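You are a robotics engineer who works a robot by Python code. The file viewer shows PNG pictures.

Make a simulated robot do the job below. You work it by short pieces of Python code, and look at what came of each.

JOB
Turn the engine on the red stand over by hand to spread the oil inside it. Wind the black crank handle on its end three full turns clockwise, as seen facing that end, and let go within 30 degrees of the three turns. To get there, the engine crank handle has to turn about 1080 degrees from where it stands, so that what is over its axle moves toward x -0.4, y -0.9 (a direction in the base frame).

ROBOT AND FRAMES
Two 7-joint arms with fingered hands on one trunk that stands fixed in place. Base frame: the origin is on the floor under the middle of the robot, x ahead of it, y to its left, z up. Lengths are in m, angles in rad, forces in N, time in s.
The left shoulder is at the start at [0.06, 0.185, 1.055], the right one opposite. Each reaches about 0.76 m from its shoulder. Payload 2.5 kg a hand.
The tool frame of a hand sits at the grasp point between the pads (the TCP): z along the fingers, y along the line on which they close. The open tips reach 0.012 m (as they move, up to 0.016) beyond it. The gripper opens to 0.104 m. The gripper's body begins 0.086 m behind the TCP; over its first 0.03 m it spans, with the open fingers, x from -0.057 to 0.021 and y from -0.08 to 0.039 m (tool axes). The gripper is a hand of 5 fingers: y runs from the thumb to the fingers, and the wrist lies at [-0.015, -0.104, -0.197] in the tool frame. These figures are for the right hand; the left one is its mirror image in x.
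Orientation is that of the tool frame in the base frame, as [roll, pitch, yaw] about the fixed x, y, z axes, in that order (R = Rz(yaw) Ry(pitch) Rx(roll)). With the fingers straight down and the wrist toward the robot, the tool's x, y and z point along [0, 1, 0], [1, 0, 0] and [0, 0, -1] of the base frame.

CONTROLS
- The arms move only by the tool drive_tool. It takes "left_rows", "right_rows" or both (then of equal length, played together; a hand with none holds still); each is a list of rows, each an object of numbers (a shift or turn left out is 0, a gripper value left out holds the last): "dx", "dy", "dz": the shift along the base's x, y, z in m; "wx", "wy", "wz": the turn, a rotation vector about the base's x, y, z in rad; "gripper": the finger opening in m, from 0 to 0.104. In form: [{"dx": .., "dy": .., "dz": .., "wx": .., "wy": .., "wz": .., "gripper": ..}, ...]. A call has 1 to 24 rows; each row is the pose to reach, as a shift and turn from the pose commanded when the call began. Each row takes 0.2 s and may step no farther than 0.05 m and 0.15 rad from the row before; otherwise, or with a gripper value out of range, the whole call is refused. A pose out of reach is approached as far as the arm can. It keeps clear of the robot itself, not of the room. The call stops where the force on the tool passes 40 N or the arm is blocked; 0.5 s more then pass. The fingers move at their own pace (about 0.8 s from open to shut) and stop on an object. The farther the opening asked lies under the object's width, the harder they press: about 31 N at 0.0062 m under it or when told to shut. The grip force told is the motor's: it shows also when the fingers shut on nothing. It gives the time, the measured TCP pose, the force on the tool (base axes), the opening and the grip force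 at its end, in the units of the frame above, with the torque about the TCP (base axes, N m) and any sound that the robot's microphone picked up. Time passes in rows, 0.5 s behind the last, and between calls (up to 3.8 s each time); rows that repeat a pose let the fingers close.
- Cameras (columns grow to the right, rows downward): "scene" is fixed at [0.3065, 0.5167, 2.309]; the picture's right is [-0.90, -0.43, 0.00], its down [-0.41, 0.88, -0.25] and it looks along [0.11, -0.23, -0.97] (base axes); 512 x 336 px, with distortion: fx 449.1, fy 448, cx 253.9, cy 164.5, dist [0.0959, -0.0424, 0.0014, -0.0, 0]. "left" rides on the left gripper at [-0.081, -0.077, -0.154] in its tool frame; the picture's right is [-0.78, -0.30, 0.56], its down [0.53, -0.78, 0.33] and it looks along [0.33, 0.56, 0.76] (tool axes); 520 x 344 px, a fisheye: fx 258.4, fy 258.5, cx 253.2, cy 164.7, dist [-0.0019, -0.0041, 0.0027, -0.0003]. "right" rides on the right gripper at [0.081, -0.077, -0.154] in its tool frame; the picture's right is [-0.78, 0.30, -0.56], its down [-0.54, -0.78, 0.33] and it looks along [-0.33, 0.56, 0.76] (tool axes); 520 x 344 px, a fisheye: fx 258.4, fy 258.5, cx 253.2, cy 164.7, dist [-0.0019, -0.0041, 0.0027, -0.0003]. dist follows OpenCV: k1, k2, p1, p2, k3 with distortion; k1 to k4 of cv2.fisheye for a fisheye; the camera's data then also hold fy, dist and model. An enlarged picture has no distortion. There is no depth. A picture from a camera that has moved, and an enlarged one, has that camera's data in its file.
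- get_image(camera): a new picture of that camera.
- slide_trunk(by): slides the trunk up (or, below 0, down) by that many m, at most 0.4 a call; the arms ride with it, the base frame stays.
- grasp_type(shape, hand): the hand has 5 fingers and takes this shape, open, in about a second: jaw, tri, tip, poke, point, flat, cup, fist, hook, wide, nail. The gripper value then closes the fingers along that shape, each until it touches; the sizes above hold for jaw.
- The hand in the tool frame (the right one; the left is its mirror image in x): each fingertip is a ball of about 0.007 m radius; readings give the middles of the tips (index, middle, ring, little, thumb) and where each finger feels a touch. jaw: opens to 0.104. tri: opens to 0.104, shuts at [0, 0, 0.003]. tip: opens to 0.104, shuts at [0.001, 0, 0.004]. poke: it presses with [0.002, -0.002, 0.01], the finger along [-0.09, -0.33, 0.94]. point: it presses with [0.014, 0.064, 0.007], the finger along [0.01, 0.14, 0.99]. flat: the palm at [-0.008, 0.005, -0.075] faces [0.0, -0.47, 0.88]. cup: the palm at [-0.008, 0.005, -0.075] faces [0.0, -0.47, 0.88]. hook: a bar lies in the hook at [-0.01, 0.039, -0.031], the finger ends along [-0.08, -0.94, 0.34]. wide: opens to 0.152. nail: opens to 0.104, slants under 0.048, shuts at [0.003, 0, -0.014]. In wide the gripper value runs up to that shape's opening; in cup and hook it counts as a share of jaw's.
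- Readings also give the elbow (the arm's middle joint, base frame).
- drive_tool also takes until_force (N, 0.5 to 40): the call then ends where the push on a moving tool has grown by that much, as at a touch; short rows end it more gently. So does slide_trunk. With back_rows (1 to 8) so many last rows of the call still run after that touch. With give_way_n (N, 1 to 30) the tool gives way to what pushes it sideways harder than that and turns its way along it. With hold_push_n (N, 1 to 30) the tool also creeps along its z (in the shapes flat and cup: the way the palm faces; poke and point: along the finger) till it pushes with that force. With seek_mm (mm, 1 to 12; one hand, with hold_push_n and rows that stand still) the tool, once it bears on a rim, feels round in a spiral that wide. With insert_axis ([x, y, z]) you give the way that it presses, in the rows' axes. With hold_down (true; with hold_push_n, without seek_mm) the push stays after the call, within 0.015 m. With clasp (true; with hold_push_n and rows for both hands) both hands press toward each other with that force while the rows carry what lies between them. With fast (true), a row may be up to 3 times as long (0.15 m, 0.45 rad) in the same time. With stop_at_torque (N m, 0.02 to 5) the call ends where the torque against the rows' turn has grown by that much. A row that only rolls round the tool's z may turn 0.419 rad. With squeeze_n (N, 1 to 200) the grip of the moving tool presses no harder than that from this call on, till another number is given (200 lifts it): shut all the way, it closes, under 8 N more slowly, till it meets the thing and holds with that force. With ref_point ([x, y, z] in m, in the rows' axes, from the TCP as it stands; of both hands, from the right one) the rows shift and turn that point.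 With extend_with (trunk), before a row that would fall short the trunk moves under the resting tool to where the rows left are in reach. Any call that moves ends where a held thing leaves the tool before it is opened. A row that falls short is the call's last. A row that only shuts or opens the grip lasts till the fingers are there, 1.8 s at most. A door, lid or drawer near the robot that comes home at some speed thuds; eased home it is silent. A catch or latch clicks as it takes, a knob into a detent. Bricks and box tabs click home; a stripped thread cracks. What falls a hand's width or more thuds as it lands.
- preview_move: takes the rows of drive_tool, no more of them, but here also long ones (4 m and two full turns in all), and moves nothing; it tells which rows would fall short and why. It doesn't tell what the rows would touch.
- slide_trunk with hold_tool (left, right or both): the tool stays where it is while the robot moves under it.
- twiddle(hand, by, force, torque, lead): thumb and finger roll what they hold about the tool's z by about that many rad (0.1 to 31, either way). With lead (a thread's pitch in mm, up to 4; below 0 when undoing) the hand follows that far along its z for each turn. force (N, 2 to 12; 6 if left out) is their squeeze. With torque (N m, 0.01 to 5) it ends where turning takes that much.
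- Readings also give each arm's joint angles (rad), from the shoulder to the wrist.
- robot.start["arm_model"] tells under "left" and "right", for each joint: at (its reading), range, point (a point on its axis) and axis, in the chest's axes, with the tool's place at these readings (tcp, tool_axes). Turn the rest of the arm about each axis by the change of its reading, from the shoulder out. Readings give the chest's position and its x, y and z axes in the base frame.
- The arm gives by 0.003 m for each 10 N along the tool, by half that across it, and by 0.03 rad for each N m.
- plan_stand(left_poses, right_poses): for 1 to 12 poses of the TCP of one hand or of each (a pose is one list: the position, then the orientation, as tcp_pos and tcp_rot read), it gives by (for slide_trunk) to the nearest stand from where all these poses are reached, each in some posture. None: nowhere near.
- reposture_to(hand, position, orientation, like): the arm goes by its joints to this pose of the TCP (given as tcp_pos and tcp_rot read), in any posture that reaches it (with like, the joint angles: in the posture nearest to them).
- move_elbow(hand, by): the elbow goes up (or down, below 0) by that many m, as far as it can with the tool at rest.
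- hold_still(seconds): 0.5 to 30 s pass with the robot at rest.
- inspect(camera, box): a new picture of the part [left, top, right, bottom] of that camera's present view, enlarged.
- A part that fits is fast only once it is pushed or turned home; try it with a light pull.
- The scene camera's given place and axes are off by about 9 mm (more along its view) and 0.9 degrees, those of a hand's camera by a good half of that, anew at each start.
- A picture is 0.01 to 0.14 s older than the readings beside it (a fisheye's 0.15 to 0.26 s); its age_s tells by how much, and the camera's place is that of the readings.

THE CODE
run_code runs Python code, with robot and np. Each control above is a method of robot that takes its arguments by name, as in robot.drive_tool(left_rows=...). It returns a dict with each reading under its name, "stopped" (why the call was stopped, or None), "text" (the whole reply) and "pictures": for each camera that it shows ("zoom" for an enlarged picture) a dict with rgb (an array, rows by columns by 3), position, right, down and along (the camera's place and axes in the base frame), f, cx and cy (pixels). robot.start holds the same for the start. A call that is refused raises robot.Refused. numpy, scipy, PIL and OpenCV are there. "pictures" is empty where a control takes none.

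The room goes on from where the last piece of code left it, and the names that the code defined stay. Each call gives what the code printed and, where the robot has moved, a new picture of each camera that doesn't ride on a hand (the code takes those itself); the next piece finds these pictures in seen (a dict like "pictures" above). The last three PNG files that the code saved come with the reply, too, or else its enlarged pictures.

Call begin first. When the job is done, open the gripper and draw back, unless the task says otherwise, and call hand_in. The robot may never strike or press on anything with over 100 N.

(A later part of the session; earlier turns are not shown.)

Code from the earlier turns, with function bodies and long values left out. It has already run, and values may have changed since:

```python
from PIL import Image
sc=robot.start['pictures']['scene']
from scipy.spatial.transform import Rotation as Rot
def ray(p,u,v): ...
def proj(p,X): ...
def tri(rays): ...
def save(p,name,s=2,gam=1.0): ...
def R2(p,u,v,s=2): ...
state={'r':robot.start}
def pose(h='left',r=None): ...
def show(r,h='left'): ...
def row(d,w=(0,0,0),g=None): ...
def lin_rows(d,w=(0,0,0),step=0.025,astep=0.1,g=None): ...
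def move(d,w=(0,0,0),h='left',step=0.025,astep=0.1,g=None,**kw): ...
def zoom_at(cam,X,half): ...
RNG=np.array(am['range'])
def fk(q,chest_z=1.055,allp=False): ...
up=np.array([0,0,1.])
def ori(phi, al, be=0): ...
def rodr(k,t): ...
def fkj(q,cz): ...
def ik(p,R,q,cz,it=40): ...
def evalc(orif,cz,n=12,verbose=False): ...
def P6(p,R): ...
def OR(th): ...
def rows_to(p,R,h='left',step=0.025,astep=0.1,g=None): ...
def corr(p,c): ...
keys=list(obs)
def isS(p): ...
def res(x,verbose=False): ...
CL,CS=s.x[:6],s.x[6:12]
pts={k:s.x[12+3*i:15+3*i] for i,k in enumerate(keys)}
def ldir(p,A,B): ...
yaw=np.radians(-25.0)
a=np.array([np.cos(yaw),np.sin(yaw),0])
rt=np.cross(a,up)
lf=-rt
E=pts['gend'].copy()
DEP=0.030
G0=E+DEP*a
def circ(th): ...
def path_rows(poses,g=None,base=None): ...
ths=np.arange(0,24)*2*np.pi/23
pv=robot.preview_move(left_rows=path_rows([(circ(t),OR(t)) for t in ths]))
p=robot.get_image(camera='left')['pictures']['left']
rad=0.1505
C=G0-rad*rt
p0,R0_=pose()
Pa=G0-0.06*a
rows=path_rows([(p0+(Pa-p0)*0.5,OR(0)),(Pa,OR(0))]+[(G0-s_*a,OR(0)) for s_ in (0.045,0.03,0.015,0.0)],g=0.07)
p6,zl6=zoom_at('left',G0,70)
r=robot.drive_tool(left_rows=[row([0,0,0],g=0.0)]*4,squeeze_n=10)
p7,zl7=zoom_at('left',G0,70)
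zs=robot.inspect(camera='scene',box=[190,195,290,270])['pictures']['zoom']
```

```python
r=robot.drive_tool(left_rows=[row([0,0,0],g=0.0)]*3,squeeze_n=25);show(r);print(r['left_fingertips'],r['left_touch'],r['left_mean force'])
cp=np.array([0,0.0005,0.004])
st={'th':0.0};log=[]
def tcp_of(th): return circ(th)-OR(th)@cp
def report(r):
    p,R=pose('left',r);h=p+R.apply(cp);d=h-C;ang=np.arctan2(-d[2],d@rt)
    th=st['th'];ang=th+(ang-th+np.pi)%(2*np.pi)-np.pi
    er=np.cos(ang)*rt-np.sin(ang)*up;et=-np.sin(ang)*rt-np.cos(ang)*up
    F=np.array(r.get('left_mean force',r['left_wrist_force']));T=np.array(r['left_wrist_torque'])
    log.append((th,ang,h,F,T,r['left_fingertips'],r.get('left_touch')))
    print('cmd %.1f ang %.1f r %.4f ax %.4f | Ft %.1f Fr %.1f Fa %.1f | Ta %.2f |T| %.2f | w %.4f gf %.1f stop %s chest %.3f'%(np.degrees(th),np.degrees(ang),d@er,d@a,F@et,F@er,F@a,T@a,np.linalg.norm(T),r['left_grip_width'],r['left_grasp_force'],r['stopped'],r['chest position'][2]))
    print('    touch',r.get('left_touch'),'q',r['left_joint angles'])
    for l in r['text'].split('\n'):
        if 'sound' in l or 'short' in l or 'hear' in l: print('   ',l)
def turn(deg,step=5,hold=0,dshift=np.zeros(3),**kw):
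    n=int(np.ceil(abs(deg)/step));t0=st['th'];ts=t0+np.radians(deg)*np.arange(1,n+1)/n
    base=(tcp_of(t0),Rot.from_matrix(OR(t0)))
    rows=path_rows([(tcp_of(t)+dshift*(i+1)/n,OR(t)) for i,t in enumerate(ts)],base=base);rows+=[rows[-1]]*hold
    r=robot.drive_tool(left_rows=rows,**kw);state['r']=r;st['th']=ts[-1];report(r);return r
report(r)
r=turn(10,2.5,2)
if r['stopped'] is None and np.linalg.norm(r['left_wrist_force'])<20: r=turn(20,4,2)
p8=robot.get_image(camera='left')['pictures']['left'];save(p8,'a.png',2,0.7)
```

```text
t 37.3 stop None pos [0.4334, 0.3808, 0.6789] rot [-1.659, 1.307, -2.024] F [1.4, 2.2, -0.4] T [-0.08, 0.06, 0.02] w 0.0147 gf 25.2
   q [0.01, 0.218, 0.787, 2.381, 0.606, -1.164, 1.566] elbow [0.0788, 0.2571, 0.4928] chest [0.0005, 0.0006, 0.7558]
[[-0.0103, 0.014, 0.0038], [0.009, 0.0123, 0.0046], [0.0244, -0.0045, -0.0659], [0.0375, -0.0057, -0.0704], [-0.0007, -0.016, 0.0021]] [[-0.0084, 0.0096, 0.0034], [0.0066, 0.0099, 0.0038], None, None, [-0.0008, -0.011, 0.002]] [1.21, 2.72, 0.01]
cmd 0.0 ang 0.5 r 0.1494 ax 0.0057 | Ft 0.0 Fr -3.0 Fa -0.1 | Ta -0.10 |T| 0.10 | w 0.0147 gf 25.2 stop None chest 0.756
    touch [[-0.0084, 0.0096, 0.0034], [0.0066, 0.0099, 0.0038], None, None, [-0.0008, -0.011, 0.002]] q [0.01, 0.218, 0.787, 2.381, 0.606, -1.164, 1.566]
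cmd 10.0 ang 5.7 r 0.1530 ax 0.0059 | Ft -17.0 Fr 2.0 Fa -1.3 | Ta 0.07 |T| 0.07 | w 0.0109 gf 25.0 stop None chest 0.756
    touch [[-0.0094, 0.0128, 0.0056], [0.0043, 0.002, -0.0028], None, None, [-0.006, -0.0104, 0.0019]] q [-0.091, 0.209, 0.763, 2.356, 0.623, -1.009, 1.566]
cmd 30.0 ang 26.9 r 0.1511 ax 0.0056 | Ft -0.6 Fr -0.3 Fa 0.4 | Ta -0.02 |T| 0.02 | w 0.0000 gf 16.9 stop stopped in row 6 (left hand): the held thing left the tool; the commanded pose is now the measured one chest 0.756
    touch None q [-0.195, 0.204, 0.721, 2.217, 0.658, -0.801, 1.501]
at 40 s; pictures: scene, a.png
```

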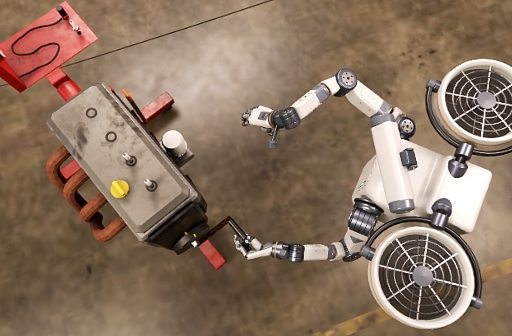

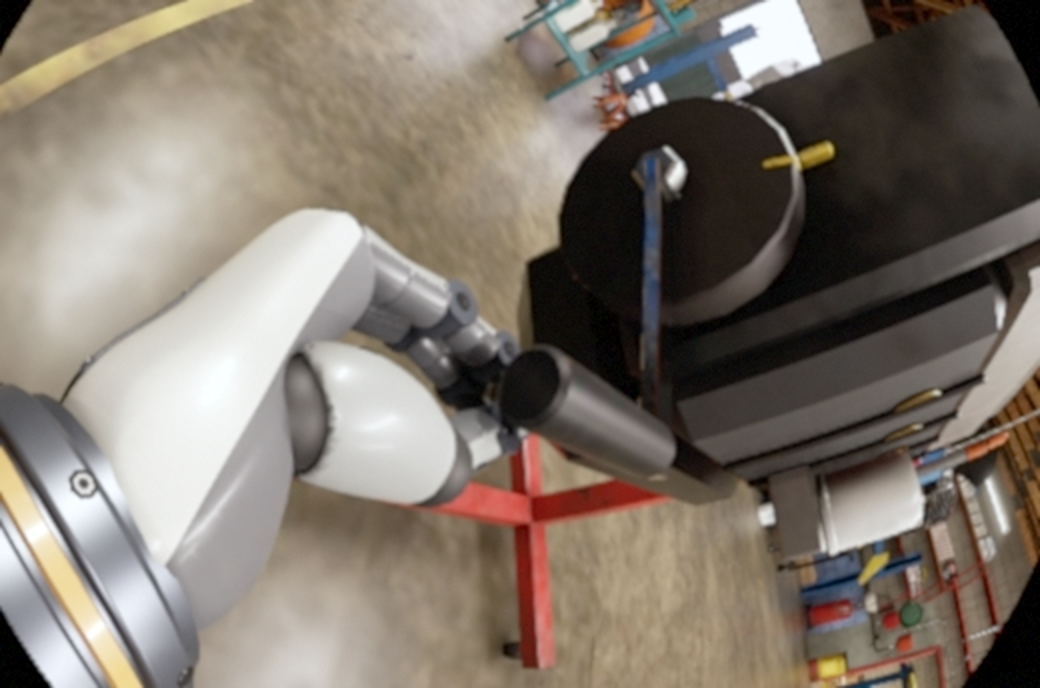

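```python
r=move(-0.065*a+[0,0,-0.005],step=0.015,until_force=6)
r=move(-0.02*a+0.10*lf+[0,0,0.03],step=0.025,until_force=6)
r=robot.grasp_type(shape='hook',hand='left');show(r);print(r['left_fingertips'])
p,R=pose();ctr=p+R.apply([0,0,-0.06])
def scene_zoom(X,half=35):
    u,v=proj(corr(sc,CS),X);return robot.inspect(camera='scene',box=[int(u-half*1.5),int(v-half),int(u+half*1.5),int(v+half)])['pictures']['zoom']
zh0=scene_zoom(ctr,28);save(zh0,'a.png',2,0.8);pose_h=pose()
for g in [0.08,0.06,0.04,0.02,0.0]:
    r=robot.drive_tool(left_rows=[row([0,0,0],g=g)]*2,squeeze_n=200);print(g,r['left_grip_width'],r['left_grasp_force'],r['left_fingertips'])
    if g==0.04: zh1=scene_zoom(ctr,28);save(zh1,'b.png',2,0.8)
zh2=scene_zoom(ctr,28);save(zh2,'c.png',2,0.8);show(r)
```

```text
t 43.1 stop None pos [0.3819, 0.4214, 0.607] rot [-1.655, 1.314, -2.014] F [-0.1, -0.5, 0.0] T [0.02, 0.0, 0.02] w 0.0 gf 25.3
   q [-0.429, 0.229, 0.901, 2.243, 0.962, -0.716, 1.393] elbow [-0.0377, 0.2607, 0.5174] chest [-0.0005, 0.0006, 0.7559]
t 47.8 stop None pos [0.4061, 0.5225, 0.6357] rot [-1.663, 1.315, -2.022] F [-0.9, -0.1, 0.2] T [0.02, -0.02, -0.01] w 0.0 gf 25.2
   q [-0.323, 0.565, 0.99, 1.864, 1.204, -0.747, 1.285] elbow [0.0016, 0.3471, 0.5423] chest [-0.0005, 0.0006, 0.7559]
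t 49.4 stop None pos [0.4061, 0.5222, 0.6356] rot [-1.662, 1.314, -2.021] F [-0.4, 0.1, -0.3] T [-0.01, 0.0, 0.01] w 0.0401 gf 0.0
   q [-0.323, 0.564, 0.99, 1.866, 1.201, -0.747, 1.288] elbow [0.0032, 0.3441, 0.5445] chest [-0.0005, 0.0006, 0.7559]
[[-0.0075, 0.0343, -0.0144], [0.01, 0.0412, -0.0079], [0.029, 0.0331, -0.0146], [0.0467, 0.0254, -0.0289], [-0.049, 0.049, -0.0415]]
0.08 0.0306 0.0 [[-0.0079, 0.0206, -0.0234], [0.0098, 0.0241, -0.0181], [0.0277, 0.0168, -0.0231], [0.0444, 0.0129, -0.0371], [-0.0491, 0.0487, -0.0417]]
0.06 0.0228 0.1 [[-0.0091, 0.014, -0.0303], [0.0101, 0.0148, -0.0249], [0.0283, 0.0101, -0.0316], [0.0448, 0.0056, -0.042], [-0.0474, 0.0498, -0.0422]]
0.04 0.0157 0.0 [[-0.0073, 0.0087, -0.0384], [0.0097, 0.01, -0.0338], [0.0265, 0.0054, -0.0389], [0.0439, 0.0018, -0.0492], [-0.0492, 0.0481, -0.0426]]
0.02 0.0082 0.1 [[-0.0067, 0.0044, -0.0462], [0.0096, 0.0044, -0.0429], [0.0268, 0.0024, -0.0472], [0.0438, -0.0002, -0.0562], [-0.0471, 0.0494, -0.0424]]
0.0 0.0007 30.8 [[-0.0073, 0.0037, -0.0576], [0.01, 0.0036, -0.0565], [0.0268, 0.0011, -0.0589], [0.0438, -0.001, -0.0621], [-0.0405, 0.0532, -0.0431]]
t 56.3 stop None pos [0.4061, 0.5222, 0.6357] rot [-1.662, 1.314, -2.021] F [0.3, -0.1, -0.4] T [-0.01, 0.01, 0.01] w 0.0007 gf 30.8
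   q [-0.323, 0.564, 0.99, 1.866, 1.203, -0.747, 1.288] elbow [0.0032, 0.3441, 0.5445] chest [-0.0005, 0.0006, 0.7559]
at 56 s; pictures: scene, a.png, b.png, c.png
```

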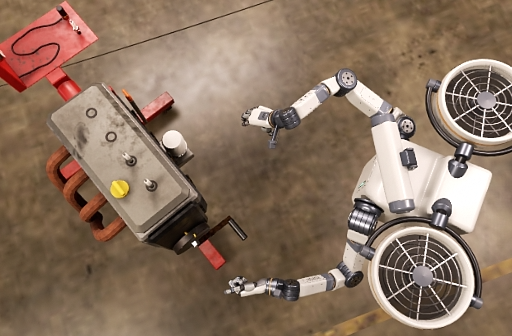

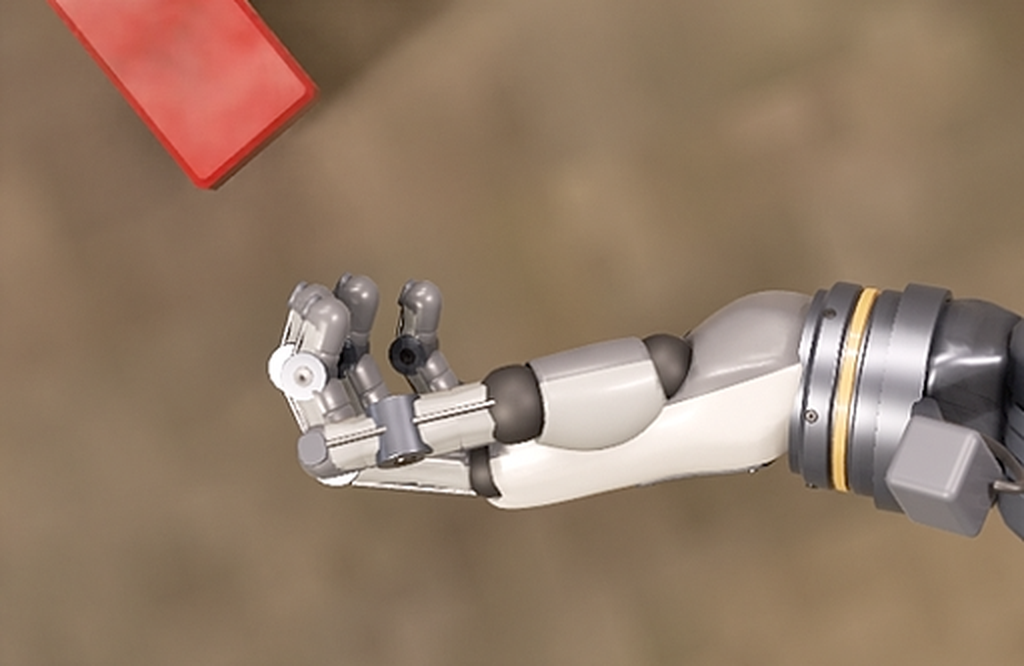

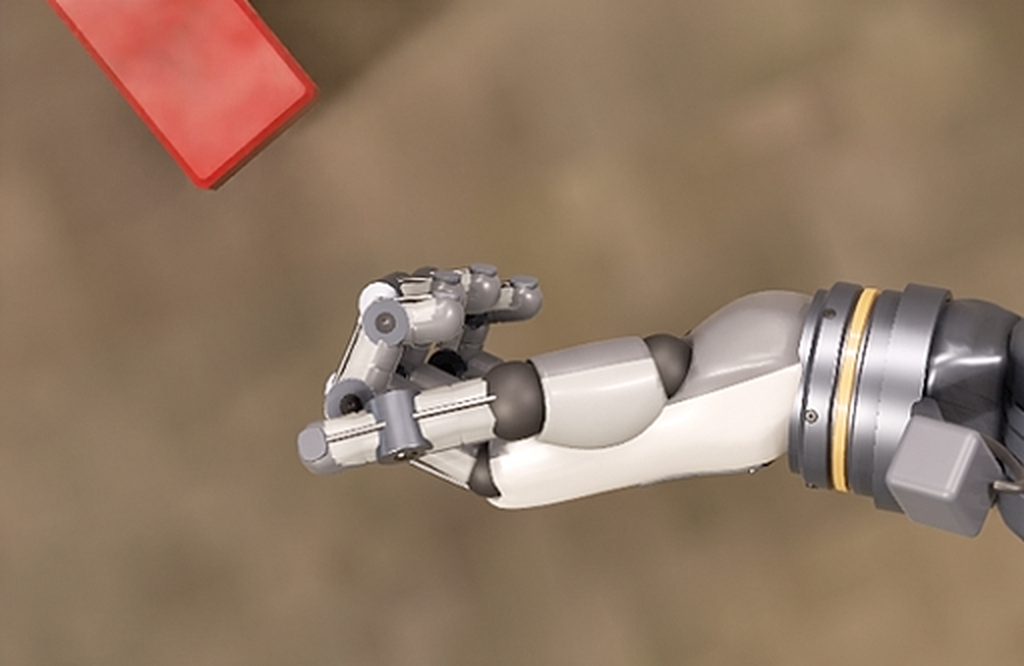

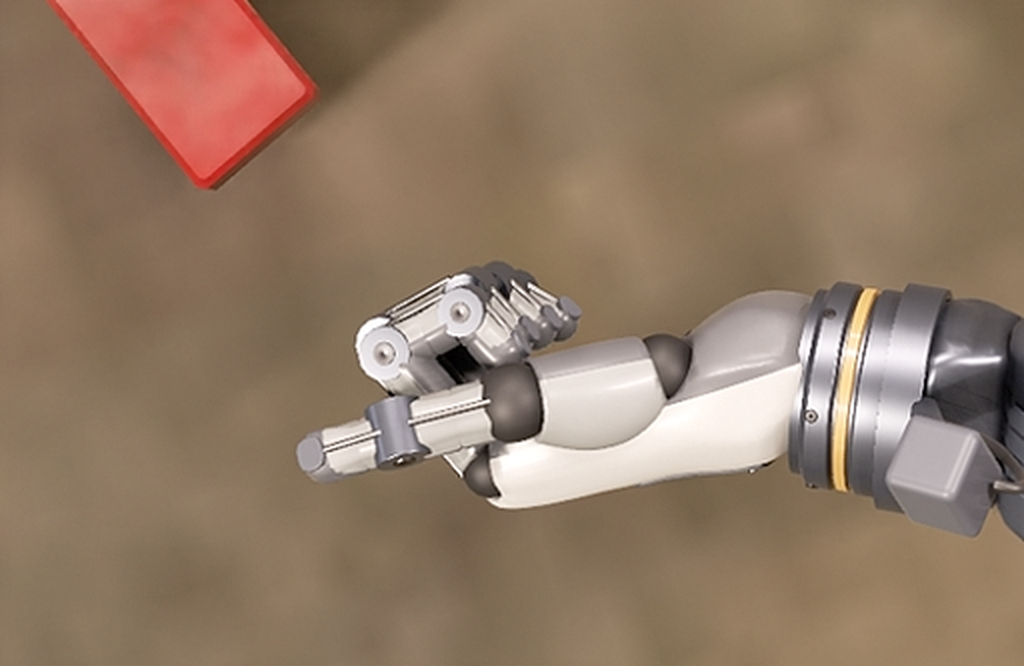

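```python
r=robot.drive_tool(left_rows=[row([0,0,0],g=0.1)]*3);
r=robot.grasp_type(shape='jaw',hand='left');state['r']=r
p,R=pose()
camp=corr(sc,CS)['position'];ctr=p+R.apply([0,0,-0.04])
xd=(ctr-camp);xd/=np.linalg.norm(xd);zd=R.apply([0,0,1]);zd-=xd*(zd@xd);zd/=np.linalg.norm(zd)
Rv=np.c_[xd,np.cross(zd,xd),zd]
r=robot.drive_tool(left_rows=rows_to(p,Rv,g=0.104));show(r)
from PIL import ImageDraw
def grid_img(z,name,x=0.0,s=2):
    p,R=pose();pc=corr(z,CS)
    im=Image.fromarray(z['rgb']).resize((z['rgb'].shape[1]*s,z['rgb'].shape[0]*s),Image.LANCZOS);d=ImageDraw.Draw(im)
    for y in np.arange(-0.06,0.061,0.01):
        for zz in np.arange(-0.11,0.011,0.01):
            u,v=(proj(pc,p+R.apply([x,y,zz]))+.5)*s-.5
            c='red' if abs(y)<1e-6 or abs(zz)<1e-6 else 'cyan'
            d.ellipse([u-2,v-2,u+2,v+2],fill=c)
    for t in state['r']['left_fingertips']:
        u,v=(proj(pc,p+R.apply(t))+.5)*s-.5;d.ellipse([u-4,v-4,u+4,v+4],outline='lime')
    im.save(name)
zj0=scene_zoom(ctr,24);grid_img(zj0,'a.png')
r=robot.drive_tool(left_rows=[row([0,0,0],g=0.0)]*3);show(r);print(r['left_fingertips'])
zj1=scene_zoom(ctr,24);grid_img(zj1,'b.png')
p9=robot.get_image(camera='left')['pictures']['left'];save(p9,'c.png',2,0.7)
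```

```text
t 59.7 stop None pos [0.4059, 0.5207, 0.6364] rot [0.67, 1.535, 0.306] F [0.6, 0.0, 0.2] T [0.0, 0.0, 0.03] w 0.103 gf 0.0
   q [-0.3, 0.489, 0.956, 1.796, 1.487, -0.543, 0.744] elbow [0.0033, 0.3249, 0.5305] chest [0.0009, -0.0004, 0.755]
t 65.6 stop None pos [0.406, 0.5205, 0.6364] rot [0.718, 1.536, 0.356] F [0.4, 0.3, 0.7] T [0.01, -0.01, 0.0] w 0.0194 gf 0.0
   q [-0.3, 0.489, 0.956, 1.798, 1.484, -0.543, 0.749] elbow [0.0033, 0.3249, 0.5305] chest [0.0009, -0.0004, 0.755]
[[-0.0058, 0.0341, 0.0082], [0.0096, -0.0066, -0.0027], [0.0278, 0.0241, -0.0001], [0.0434, 0.0263, -0.0116], [-0.0029, 0.0212, -0.0099]]
at 66 s; pictures: scene, a.png, b.png, c.png
```

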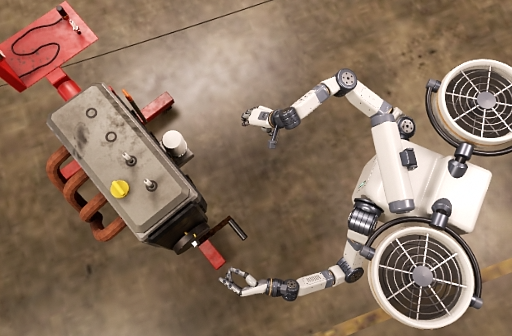

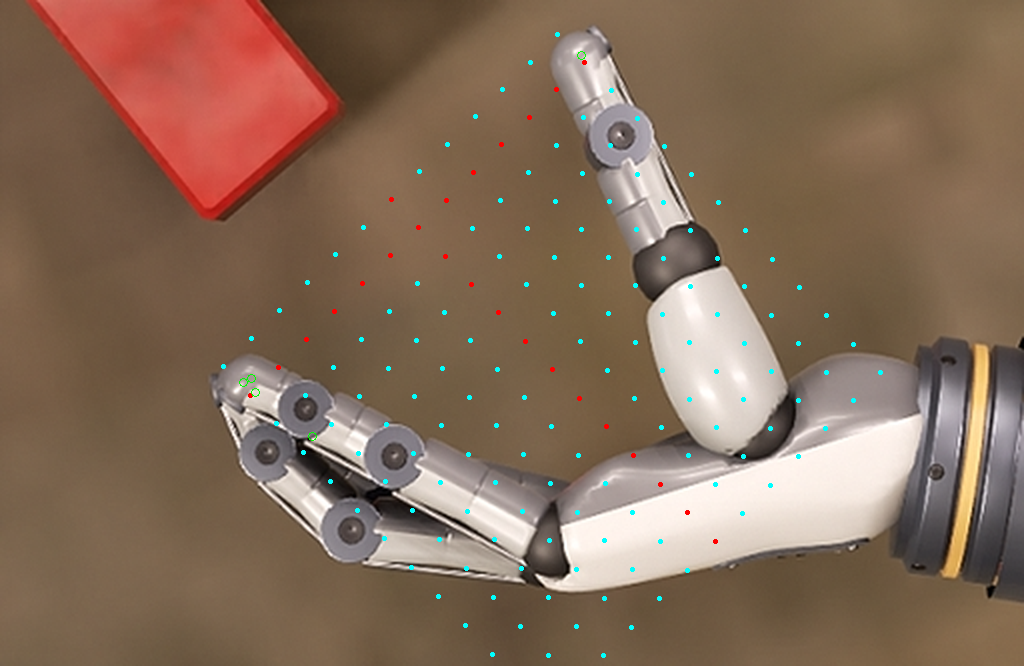

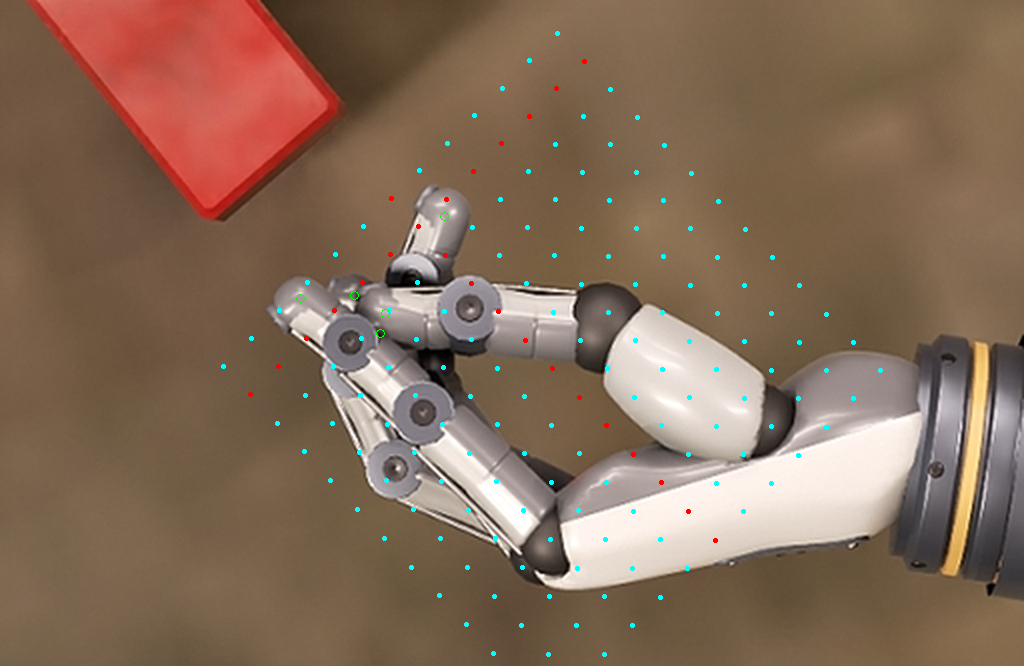

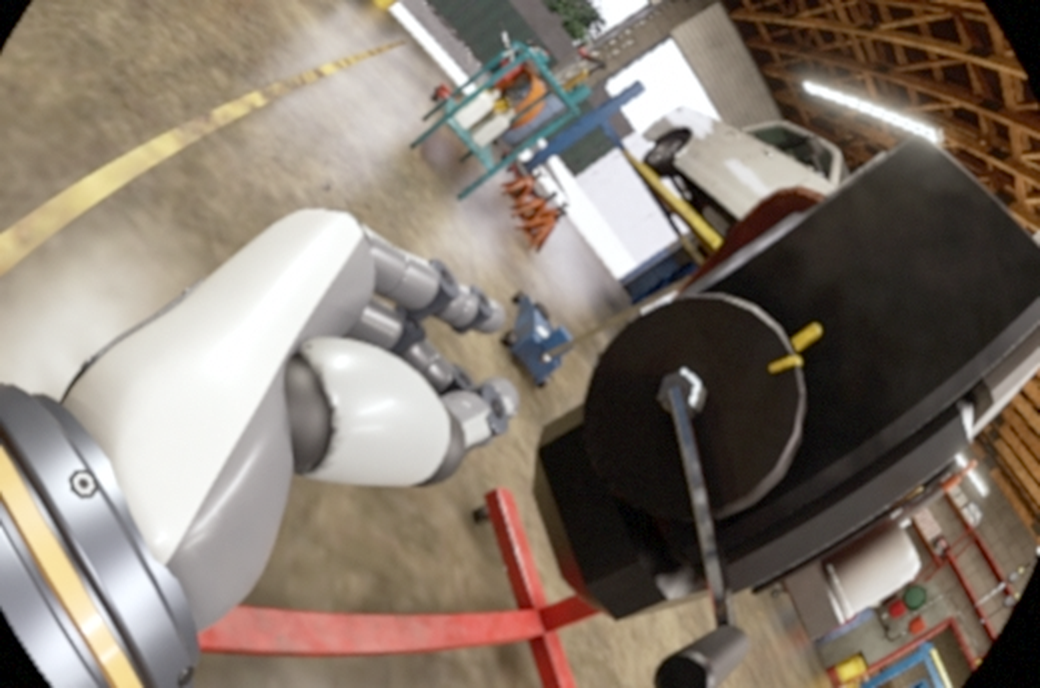

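```python
r=robot.drive_tool(left_rows=[row([0,0,0],g=0.08)]*3);show(r);print(r['left_fingertips'])
r=robot.drive_tool(left_rows=[row([0,0,0],g=0.003)]*5);show(r);print(r['left_fingertips'])
zj2=scene_zoom(ctr,24);grid_img(zj2,'a.png')
r=robot.drive_tool(left_rows=[row([0,0,0],g=0.104)]*3);show(r)
ut=np.array([0,0.88,0.47]);ut/=np.linalg.norm(ut);nt=np.cross([1,0,0],ut)
Ht=np.array([0,0.003,-0.050]);wrist_t=np.array([0.015,-0.104,-0.197]);cam_t=np.array([-0.081,-0.077,-0.154])
def ori2(be,ga,sg=-1):
    d=sg*np.cos(be)*np.array([1.,0,0])+np.sin(be)*ut
    w=wrist_t-Ht;w=w-d*(w@d);w/=np.linalg.norm(w)
    W=np.cos(ga)*rt+np.sin(ga)*up
    return np.c_[a,W,np.cross(a,W)]@np.c_[d,w,np.cross(d,w)].T
A0=np.array([pts['armin'][0],pts['armin'][1],0.6805])
def hp(th,off): return A0-off*a+0.1505*(np.cos(th)*rt-np.sin(th)*up)
def ik2(p,R,q,cz,qref,it=25):
    q=q.copy()
    for i in range(it):
        pp,RR,J,P=fkj(q,cz)
        e=np.r_[p-pp,0.3*Rot.from_matrix(R@RR.T).as_rotvec()];J=J*np.r_[1,1,1,.3,.3,.3][:,None]
        N=np.eye(7)-np.linalg.pinv(J)@J
        dq=J.T@np.linalg.solve(J@J.T+1e-4*np.eye(6),e)+(N@(0.3*(qref-q)*[1,1,1,0,0,0,0]) if i<it-8 else 0)
        m=np.abs(dq).max()
        if m>0.3:dq*=0.3/m
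        q=np.clip(q+dq,RNG[:,0],RNG[:,1])
    pp,RR,J,P=fkj(q,cz)
    return q,np.linalg.norm(np.r_[p-pp,0.3*Rot.from_matrix(R@RR.T).as_rotvec()]),P
qref=np.array([0.2,0.6,0.4,1.5,0,0,0])
for be,sg,off in [(35,-1,0.045),(10,1,0.064)]:
  for ga in [-15,10,30]:
    for cz in [0.68,0.76,0.84]:
        R=ori2(np.radians(be),np.radians(ga),sg);q=np.array([0.2,0.6,0.4,1.5,0.5,0,0.5*(1 if sg<0 else 4)]);Q=[];Es=[]
        for th in np.pi/2+np.arange(12)*np.pi/6:
            q,e,P=ik2(hp(th,off)-R@Ht,R,q,cz,qref,40 if not Q else 20);Q.append(q);Es.append(e)
        Q=np.array(Q);print(be,sg,ga,cz,'err %.4f'%max(Es),Q.min(0).round(1),Q.max(0).round(1),'cam ax %.3f'%((R@(cam_t-Ht))@a-off))
```

```text
t 69.5 stop None pos [0.406, 0.5205, 0.6364] rot [0.718, 1.536, 0.356] F [-0.3, -0.1, 0.3] T [0.02, 0.03, -0.01] w 0.0797 gf 0.1
   q [-0.3, 0.489, 0.956, 1.798, 1.484, -0.543, 0.749] elbow [0.0033, 0.3249, 0.5305] chest [0.0009, -0.0004, 0.755]
[[-0.0055, 0.0473, 0.0035], [0.0106, 0.0472, 0.0046], [0.0269, 0.048, 0.0002], [0.0422, 0.046, -0.0129], [-0.0004, -0.0472, 0.0025]]
t 73.3 stop None pos [0.406, 0.5205, 0.6364] rot [0.648, 1.538, 0.283] F [-0.1, 0.1, 0.3] T [-0.02, 0.04, 0.01] w 0.0034 gf 0.1
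   q [-0.3, 0.489, 0.956, 1.798, 1.484, -0.543, 0.749] elbow [0.0033, 0.3249, 0.5305] chest [0.0009, -0.0004, 0.755]
[[-0.0054, 0.0094, 0.005], [0.0111, 0.0086, 0.0042], [0.0273, 0.0103, 0.0008], [0.0421, 0.0108, -0.0122], [-0.0004, -0.0099, 0.0035]]
t 78.9 stop None pos [0.406, 0.5205, 0.6364] rot [0.649, 1.538, 0.285] F [-0.7, -0.3, -1.0] T [0.0, -0.01, 0.0] w 0.0982 gf 0.1
   q [-0.3, 0.489, 0.956, 1.798, 1.484, -0.543, 0.749] elbow [0.0033, 0.3249, 0.5305] chest [0.0009, -0.0004, 0.755]
35 -1 -15 0.68 err 0.0000 [-0.   0.4 -0.3  0.6 -0.8 -1.1 -0.5] [1.1 1.  0.5 2.3 0.4 0.2 0.7] cam ax -0.047
35 -1 -15 0.76 err 0.0028 [-0.1  0.2 -0.   0.2 -1.7 -0.8 -0.5] [1.1 1.  0.5 2.2 0.3 0.6 1.6] cam ax -0.047
35 -1 -15 0.84 err 1.1152 [-1.2  0.4 -1.4  0.1 -2.9  0.6 -1.8] [ 2.8  2.6  0.3  2.2  0.3  2.  -0. ] cam ax -0.047
35 -1 10 0.68 err 0.0000 [ 0.   0.5  0.2  0.6 -0.1 -1.6 -0.7] [ 1.3  0.8  0.4  2.3  0.5 -0.5  0.3] cam ax -0.047
35 -1 10 0.76 err 0.0000 [-0.1  0.4 -0.   0.6 -0.4 -1.4 -0.8] [ 1.   0.8  0.4  2.3  0.7 -0.1  0.6] cam ax -0.047
35 -1 10 0.84 err 1.3347 [-1.2  0.1 -0.9  0.  -2.7 -0.  -3. ] [ 3.   2.6  0.9  1.1 -0.1  2.   1.1] cam ax -0.047
35 -1 30 0.68 err 0.0055 [ 0.2  0.6  0.2  0.2 -0.2 -1.9 -0.5] [ 1.9  0.8  0.4  2.2  0.4 -0.7  0.4] cam ax -0.047
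35 -1 30 0.76 err 0.0000 [ 0.   0.5  0.2  0.2  0.1 -1.7 -0.6] [ 1.4  0.8  0.4  2.3  0.5 -0.6  0.4] cam ax -0.047
35 -1 30 0.84 err 0.0109 [-0.1  0.4  0.2  0.2 -0.1 -1.5 -1.1] [ 1.2  0.8  0.4  2.2  1.  -0.3  0.5] cam ax -0.047
10 1 -15 0.68 err 0.0000 [ 0.2  0.3 -0.   0.6  1.3  0.3  0.4] [1.1 0.6 0.3 2.2 2.6 1.3 1.9] cam ax -0.165
10 1 -15 0.76 err 0.1375 [ 0.3 -0.4  0.2  0.2 -0.8 -0.5  1.5] [1.2 0.6 1.1 2.1 1.3 0.7 3. ] cam ax -0.165
10 1 -15 0.84 err 0.0945 [ 0.1 -0.4  0.2  0.4 -0.7 -0.3  1.6] [1.  0.6 1.1 2.  1.1 0.9 3. ] cam ax -0.165
10 1 10 0.68 err 0.0858 [ 0.7 -0.4  0.4  0.7 -1.2 -1.3  3. ] [ 1.6  0.3  1.3  2.2 -0.6 -0.3  3. ] cam ax -0.165
10 1 10 0.76 err 0.1651 [ 0.6 -0.4  0.6  0.7 -1.2 -1.1  3. ] [ 1.4  0.3  1.5  2.2 -0.5 -0.1  3. ] cam ax -0.165
10 1 10 0.84 err 1.2730 [ 0.3  0.3 -1.4  0.  -2.9  0.3  1.6] [2.9 1.1 0.3 2.  1.9 2.  3. ] cam ax -0.165
10 1 30 0.68 err 0.1718 [ 0.9 -0.4  0.4  0.2 -1.1 -1.7  3. ] [ 1.8  0.6  1.2  2.1 -0.7 -0.7  3. ] cam ax -0.165
10 1 30 0.76 err 0.1506 [ 0.8 -0.4  0.5  0.4 -1.1 -1.5  3. ] [ 1.6  0.5  1.3  2.1 -0.7 -0.5  3. ] cam ax -0.165
10 1 30 0.84 err 0.1908 [ 0.7 -0.4  0.7  0.3 -1.3 -1.3  3. ] [ 1.4  0.5  1.6  2.1 -0.6 -0.2  3. ] cam ax -0.165
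at 79 s; pictures: scene, a.png
```

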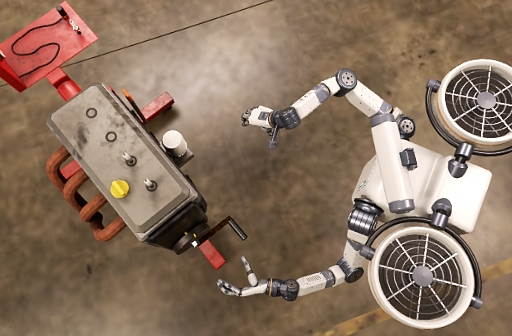

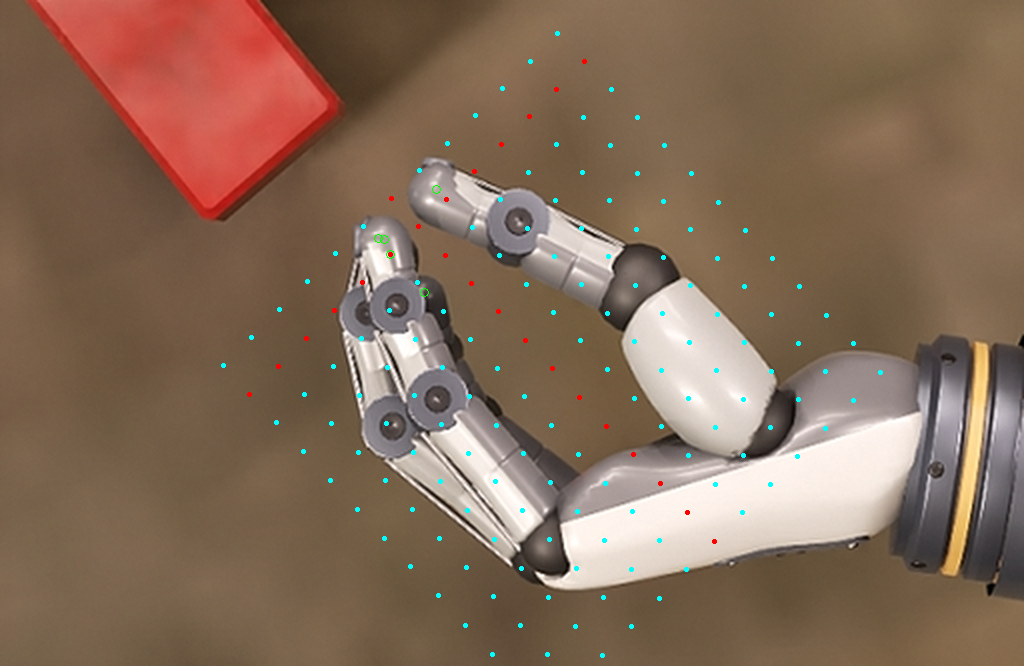

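```python
def crank_pts(th): 
    er=np.cos(th)*rt-np.sin(th)*up
    return dict(end=A0-0.0852*a+0.1505*er,root=A0+0.1505*er,hub=A0,mark=A0+0.0242*a+0.0572*(np.cos(th)*up+np.sin(th)*rt))
def overlay(p,name,ths,s=2,gam=0.65):
    arr=(255*(p['rgb']/255.)**gam).astype(np.uint8)
    im=Image.fromarray(arr).resize((arr.shape[1]*s,arr.shape[0]*s),Image.LANCZOS);d=ImageDraw.Draw(im)
    pc=corr(p,CS if isS(p) else CL)
    for t in ths:
        for k,X in crank_pts(np.radians(t)).items():
            u,v=(proj(pc,X)+.5)*s-.5;d.ellipse([u-3,v-3,u+3,v+3],outline='lime')
            if k in('end','mark'):d.text((u+5,v-5),str(t),fill='cyan')
    im.save(name)
_,zz=zoom_at('left',crank_pts(0.2)['end'],45);overlay(zz,'a.png',[0,5,10,15,20])
_,zz=zoom_at('left',A0,60);overlay(zz,'b.png',[0,10,20])
BE=np.radians(32);GA=np.radians(8);OFF=0.050;Ht=np.array([0,0.002,-0.047])
R2_=ori2(BE,GA);print(R2_.round(2))
for cz in [0.70,0.73,0.756]:
    q=np.array([0.2,0.6,0.4,1.5,0.5,0,0.5]);Q=[];Es=[]
    for th in np.pi/2+np.arange(12)*np.pi/6:
        q,e,P=ik2(hp(th,OFF)-R2_@Ht,R2_,q,cz,qref,40 if not Q else 20);Q.append(q);Es.append(e)
    Q=np.array(Q);print(cz,'err %.4f'%max(Es),Q.min(0).round(2),Q.max(0).round(2))
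print(robot.plan_stand(left_poses=[P6(hp(th,OFF)-R2_@Ht,R2_) for th in np.arange(12)*np.pi/6])['text'])
th1=np.radians(11)
Pabove=hp(th1,0.062)-R2_@Ht+[0,0,0.11];print(Pabove)
p0,R0_=pose();P1=np.array([0.40,0.50,0.80])
w=(Rot.from_matrix(R2_)*R0_.inv()).as_rotvec();print(np.linalg.norm(w))
ps=[(p0+(P1-p0)*s_,R0_.as_matrix()) for s_ in (0.5,1)]+[(P1+(Pabove-P1)*s_,(Rot.from_rotvec(w*s_)*R0_).as_matrix()) for s_ in np.linspace(0.1,1,10)]
ps+=[(hp(th1,0.062)-R2_@Ht,R2_)]+[(hp(t,OFF)-R2_@Ht,R2_) for t in th1+np.arange(11)*2*np.pi/10]
print(robot.preview_move(left_rows=path_rows(ps))['text'])
```

```text
[[-0.56  0.63  0.53]
 [ 0.8   0.25  0.55]
 [ 0.22  0.74 -0.64]]
0.7 err 0.0000 [-0.01  0.48  0.22  0.75 -0.3  -1.55 -0.54] [ 1.17  0.77  0.38  2.35  0.42 -0.36  0.49]
0.73 err 0.0000 [-0.05  0.45  0.19  0.74 -0.4  -1.46 -0.55] [ 1.06  0.79  0.38  2.34  0.48 -0.25  0.58]
0.756 err 0.0000 [-0.1   0.43  0.08  0.71 -0.5  -1.38 -0.56] [ 0.97  0.82  0.4   2.32  0.55 -0.15  0.68]
by: None
[0.45064903 0.41246366 0.73014073]
1.809431245036989
every row is in reach
left fingertips at the last pose, as now bent (base frame): [[0.5, 0.418, 0.656], [0.494, 0.433, 0.663], [0.483, 0.444, 0.669], [0.461, 0.446, 0.681], [0.424, 0.394, 0.576]]
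at 79 s; pictures: scene, a.png, b.png
```

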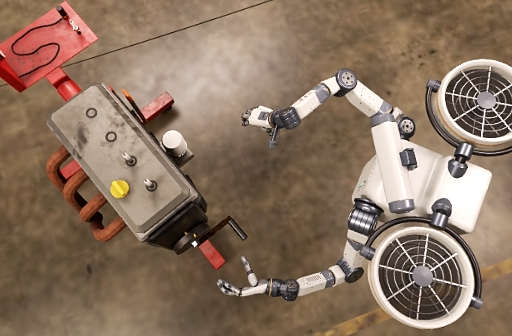

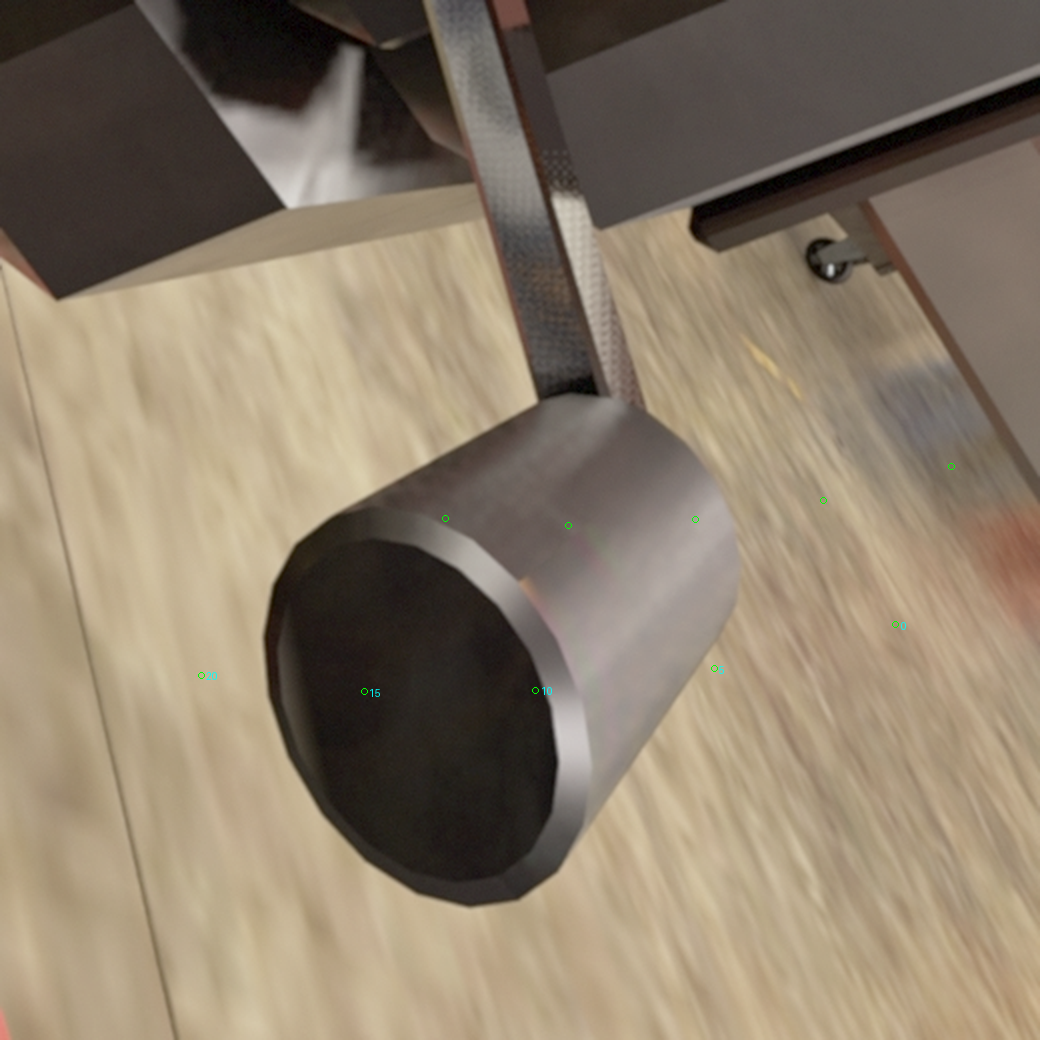

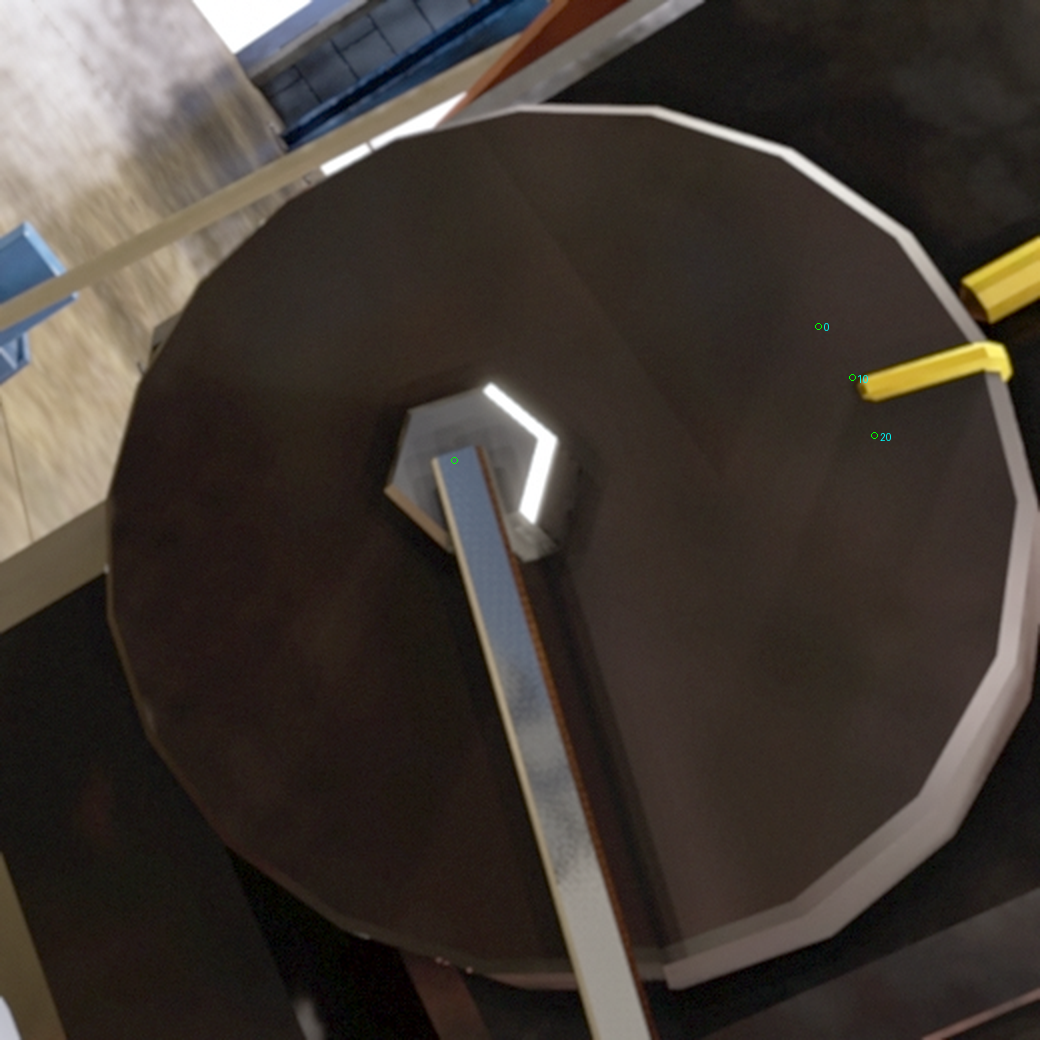

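```python
th1=np.radians(13)
zd=R2_[:,2]-a*(R2_[:,2]@a);zd/=np.linalg.norm(zd)
Pg=hp(th1,0.060)-R2_@Ht;Ppre=Pg-0.08*zd
p0,R0_=pose();P1=np.array([0.40,0.50,0.79]);P2=Ppre+[0,0.02,0.06]
r=move(P1-p0,step=0.03,g=0.055)
p0,R0_=pose();w=(Rot.from_matrix(R2_)*R0_.inv()).as_rotvec()
ps=[(p0+(P2-p0)*s_,(Rot.from_rotvec(w*s_)*R0_).as_matrix()) for s_ in np.linspace(0,1,17)[1:]]+[(P2+(Ppre-P2)*s_,R2_) for s_ in (.25,.5,.75,1)]
pv=robot.preview_move(left_rows=path_rows(ps+[(Pg,R2_)]));print(pv['text'])
if 'every row' in pv['text']:
    r=robot.drive_tool(left_rows=path_rows(ps,g=0.055));show(r);print(Ppre)
    pp=robot.get_image(camera='left')['pictures']['left'];overlay(pp,'a.png',[13])
    overlay(scene_zoom(hp(th1,0.08),40),'b.png',[13])
```

```text
t 80.5 stop None pos [0.3995, 0.4986, 0.7897] rot [0.637, 1.541, 0.274] F [0.3, -0.3, 0.4] T [-0.01, -0.01, -0.01] w 0.0538 gf 0.1
   q [-0.257, 0.768, 1.133, 2.046, 1.101, -0.845, 1.456] elbow [0.0225, 0.3842, 0.5758] chest [0.0009, -0.0004, 0.755]
left hand would fall short: row 18, 19, 20 (row 18: joint 4 at its end (1 is at the shoulder); short by 0.016 m and 0.0 rad; another posture of the arm reaches the last pose; with extend_with the robot looks for a place from which the rows are in reach)
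left fingertips at the last pose, as now bent (base frame): [[0.479, 0.42, 0.637], [0.47, 0.434, 0.641], [0.459, 0.444, 0.647], [0.445, 0.451, 0.66], [0.432, 0.407, 0.588]]
at 81 s; pictures: scene
```

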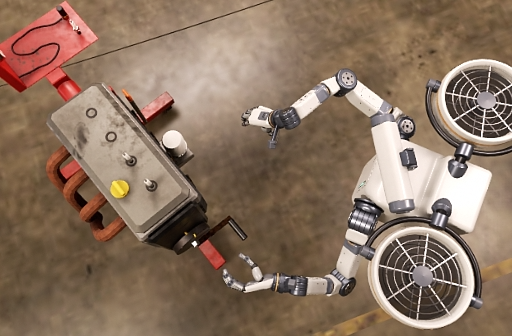

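```python
GA1=np.radians(38);R3=ori2(BE,GA1)
zd=R3[:,2]-a*(R3[:,2]@a);zd/=np.linalg.norm(zd);print(zd)
Pg=hp(th1,0.060)-R3@Ht;Ppre=Pg-0.085*zd;P2=Ppre+[0,0.01,0.05]
p0,R0_=pose();w=(Rot.from_matrix(R3)*R0_.inv()).as_rotvec();print(np.linalg.norm(w))
ps=[(p0+(P2-p0)*s_**1.5,(Rot.from_rotvec(w*s_)*R0_).as_matrix()) for s_ in np.linspace(0,1,20)[1:]]+[(P2+(Ppre-P2)*s_,R3) for s_ in (.33,.66,1)]
pv=robot.preview_move(left_rows=path_rows(ps+[(Pg,R3)]));print(pv['text'])
if 'every row' in pv['text']:
    r=robot.drive_tool(left_rows=path_rows(ps,g=0.055));show(r);print(Ppre)
    pp=robot.get_image(camera='left')['pictures']['left'];overlay(pp,'a.png',[13])
    overlay(scene_zoom(hp(th1,0.08),40),'b.png',[13])
```

```text
[ 0.13392999  0.28721379 -0.94845717]
1.5420083709535202
every row is in reach
left fingertips at the last pose, as now bent (base frame): [[0.474, 0.409, 0.613], [0.466, 0.424, 0.613], [0.456, 0.437, 0.615], [0.444, 0.449, 0.626], [0.418, 0.378, 0.587]]
t 85.3 stop None pos [0.4307, 0.3716, 0.6826] rot [2.738, 0.058, 2.142] F [-0.5, -0.5, 0.3] T [-0.01, 0.0, -0.01] w 0.0539 gf 0.1
   q [-0.654, 1.559, 0.969, 2.314, 0.784, -1.459, 1.293] elbow [0.0789, 0.4566, 0.7586] chest [0.0009, -0.0004, 0.7548]
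[0.43297911 0.36983797 0.68331405]
at 85 s; pictures: scene, a.png, b.png
```

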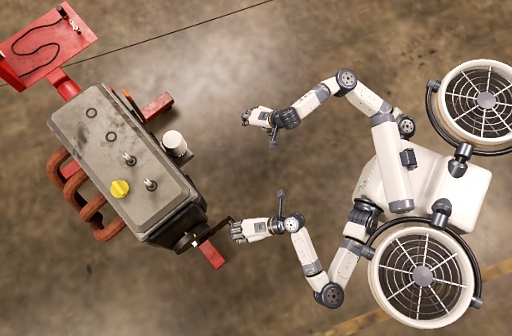

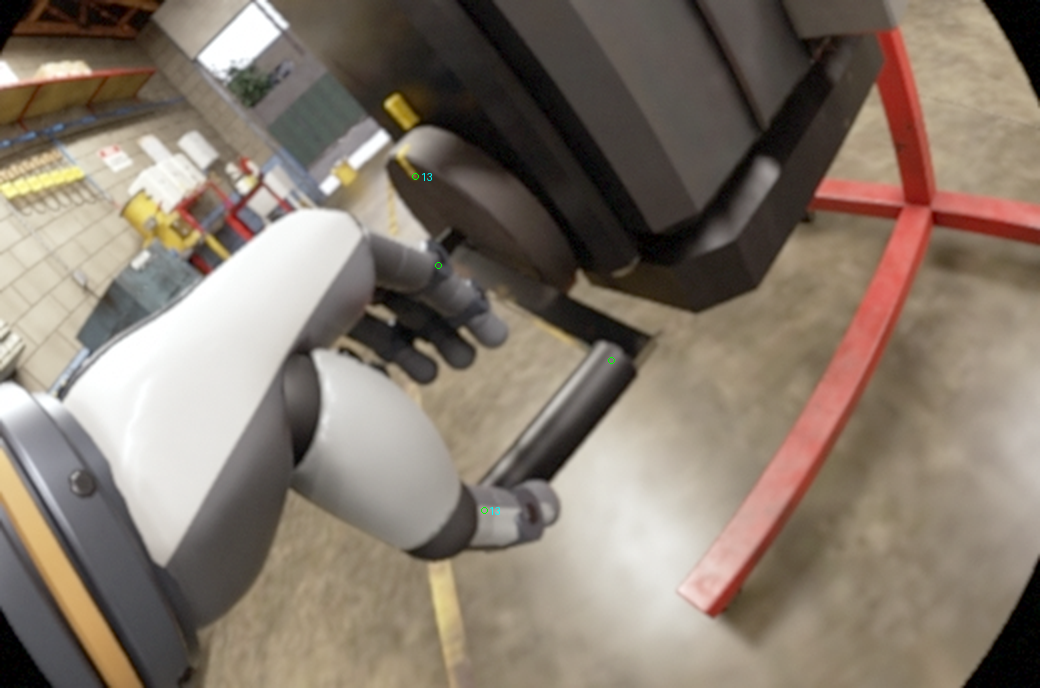

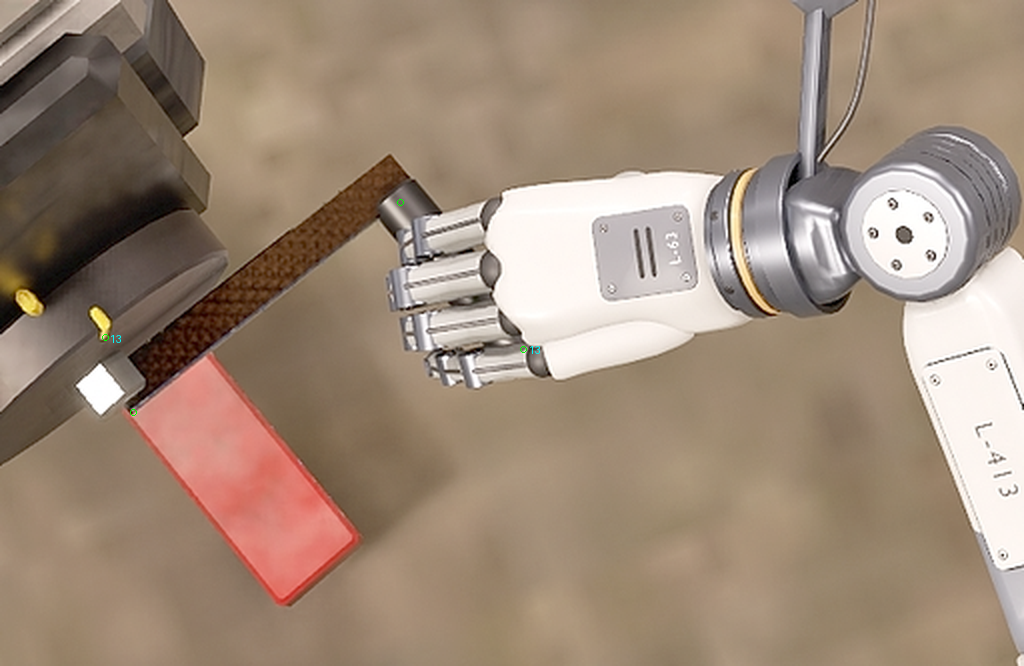

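```python
p0,R0_=pose();sd=np.cross(a,zd)
for t in r['left_fingertips']:
    d=p0+R0_.apply(t)-hp(th1,0);print('ax %.3f side %.3f down %.3f'%(d@a,d@sd,d@zd))
ps=[(p0+(Pg-p0)*s_,R3) for s_ in np.linspace(0,1,8)[1:]]
r=robot.drive_tool(left_rows=path_rows(ps,g=0.055),until_force=5);show(r);print(Pg,r.get('left_touch'))
pp=robot.get_image(camera='left')['pictures']['left'];overlay(pp,'a.png',[13])
overlay(scene_zoom(hp(th1,0.08),40),'b.png',[13])
```

```text
ax -0.030 side 0.025 down -0.040
ax -0.043 side 0.034 down -0.036
ax -0.059 side 0.042 down -0.036
ax -0.074 side 0.052 down -0.045
ax -0.068 side -0.032 down -0.031
t 89.1 stop None pos [0.4445, 0.3953, 0.6032] rot [2.743, 0.056, 2.15] F [1.1, -0.8, 0.4] T [0.03, 0.02, 0.01] w 0.0539 gf 0.0
   q [-0.784, 1.496, 0.764, 2.248, 0.511, -1.237, 1.412] elbow [0.0673, 0.4545, 0.7404] chest [0.0009, -0.0004, 0.7548]
[0.44436316 0.39425114 0.6026952 ] None
at 89 s; pictures: scene, a.png, b.png
```

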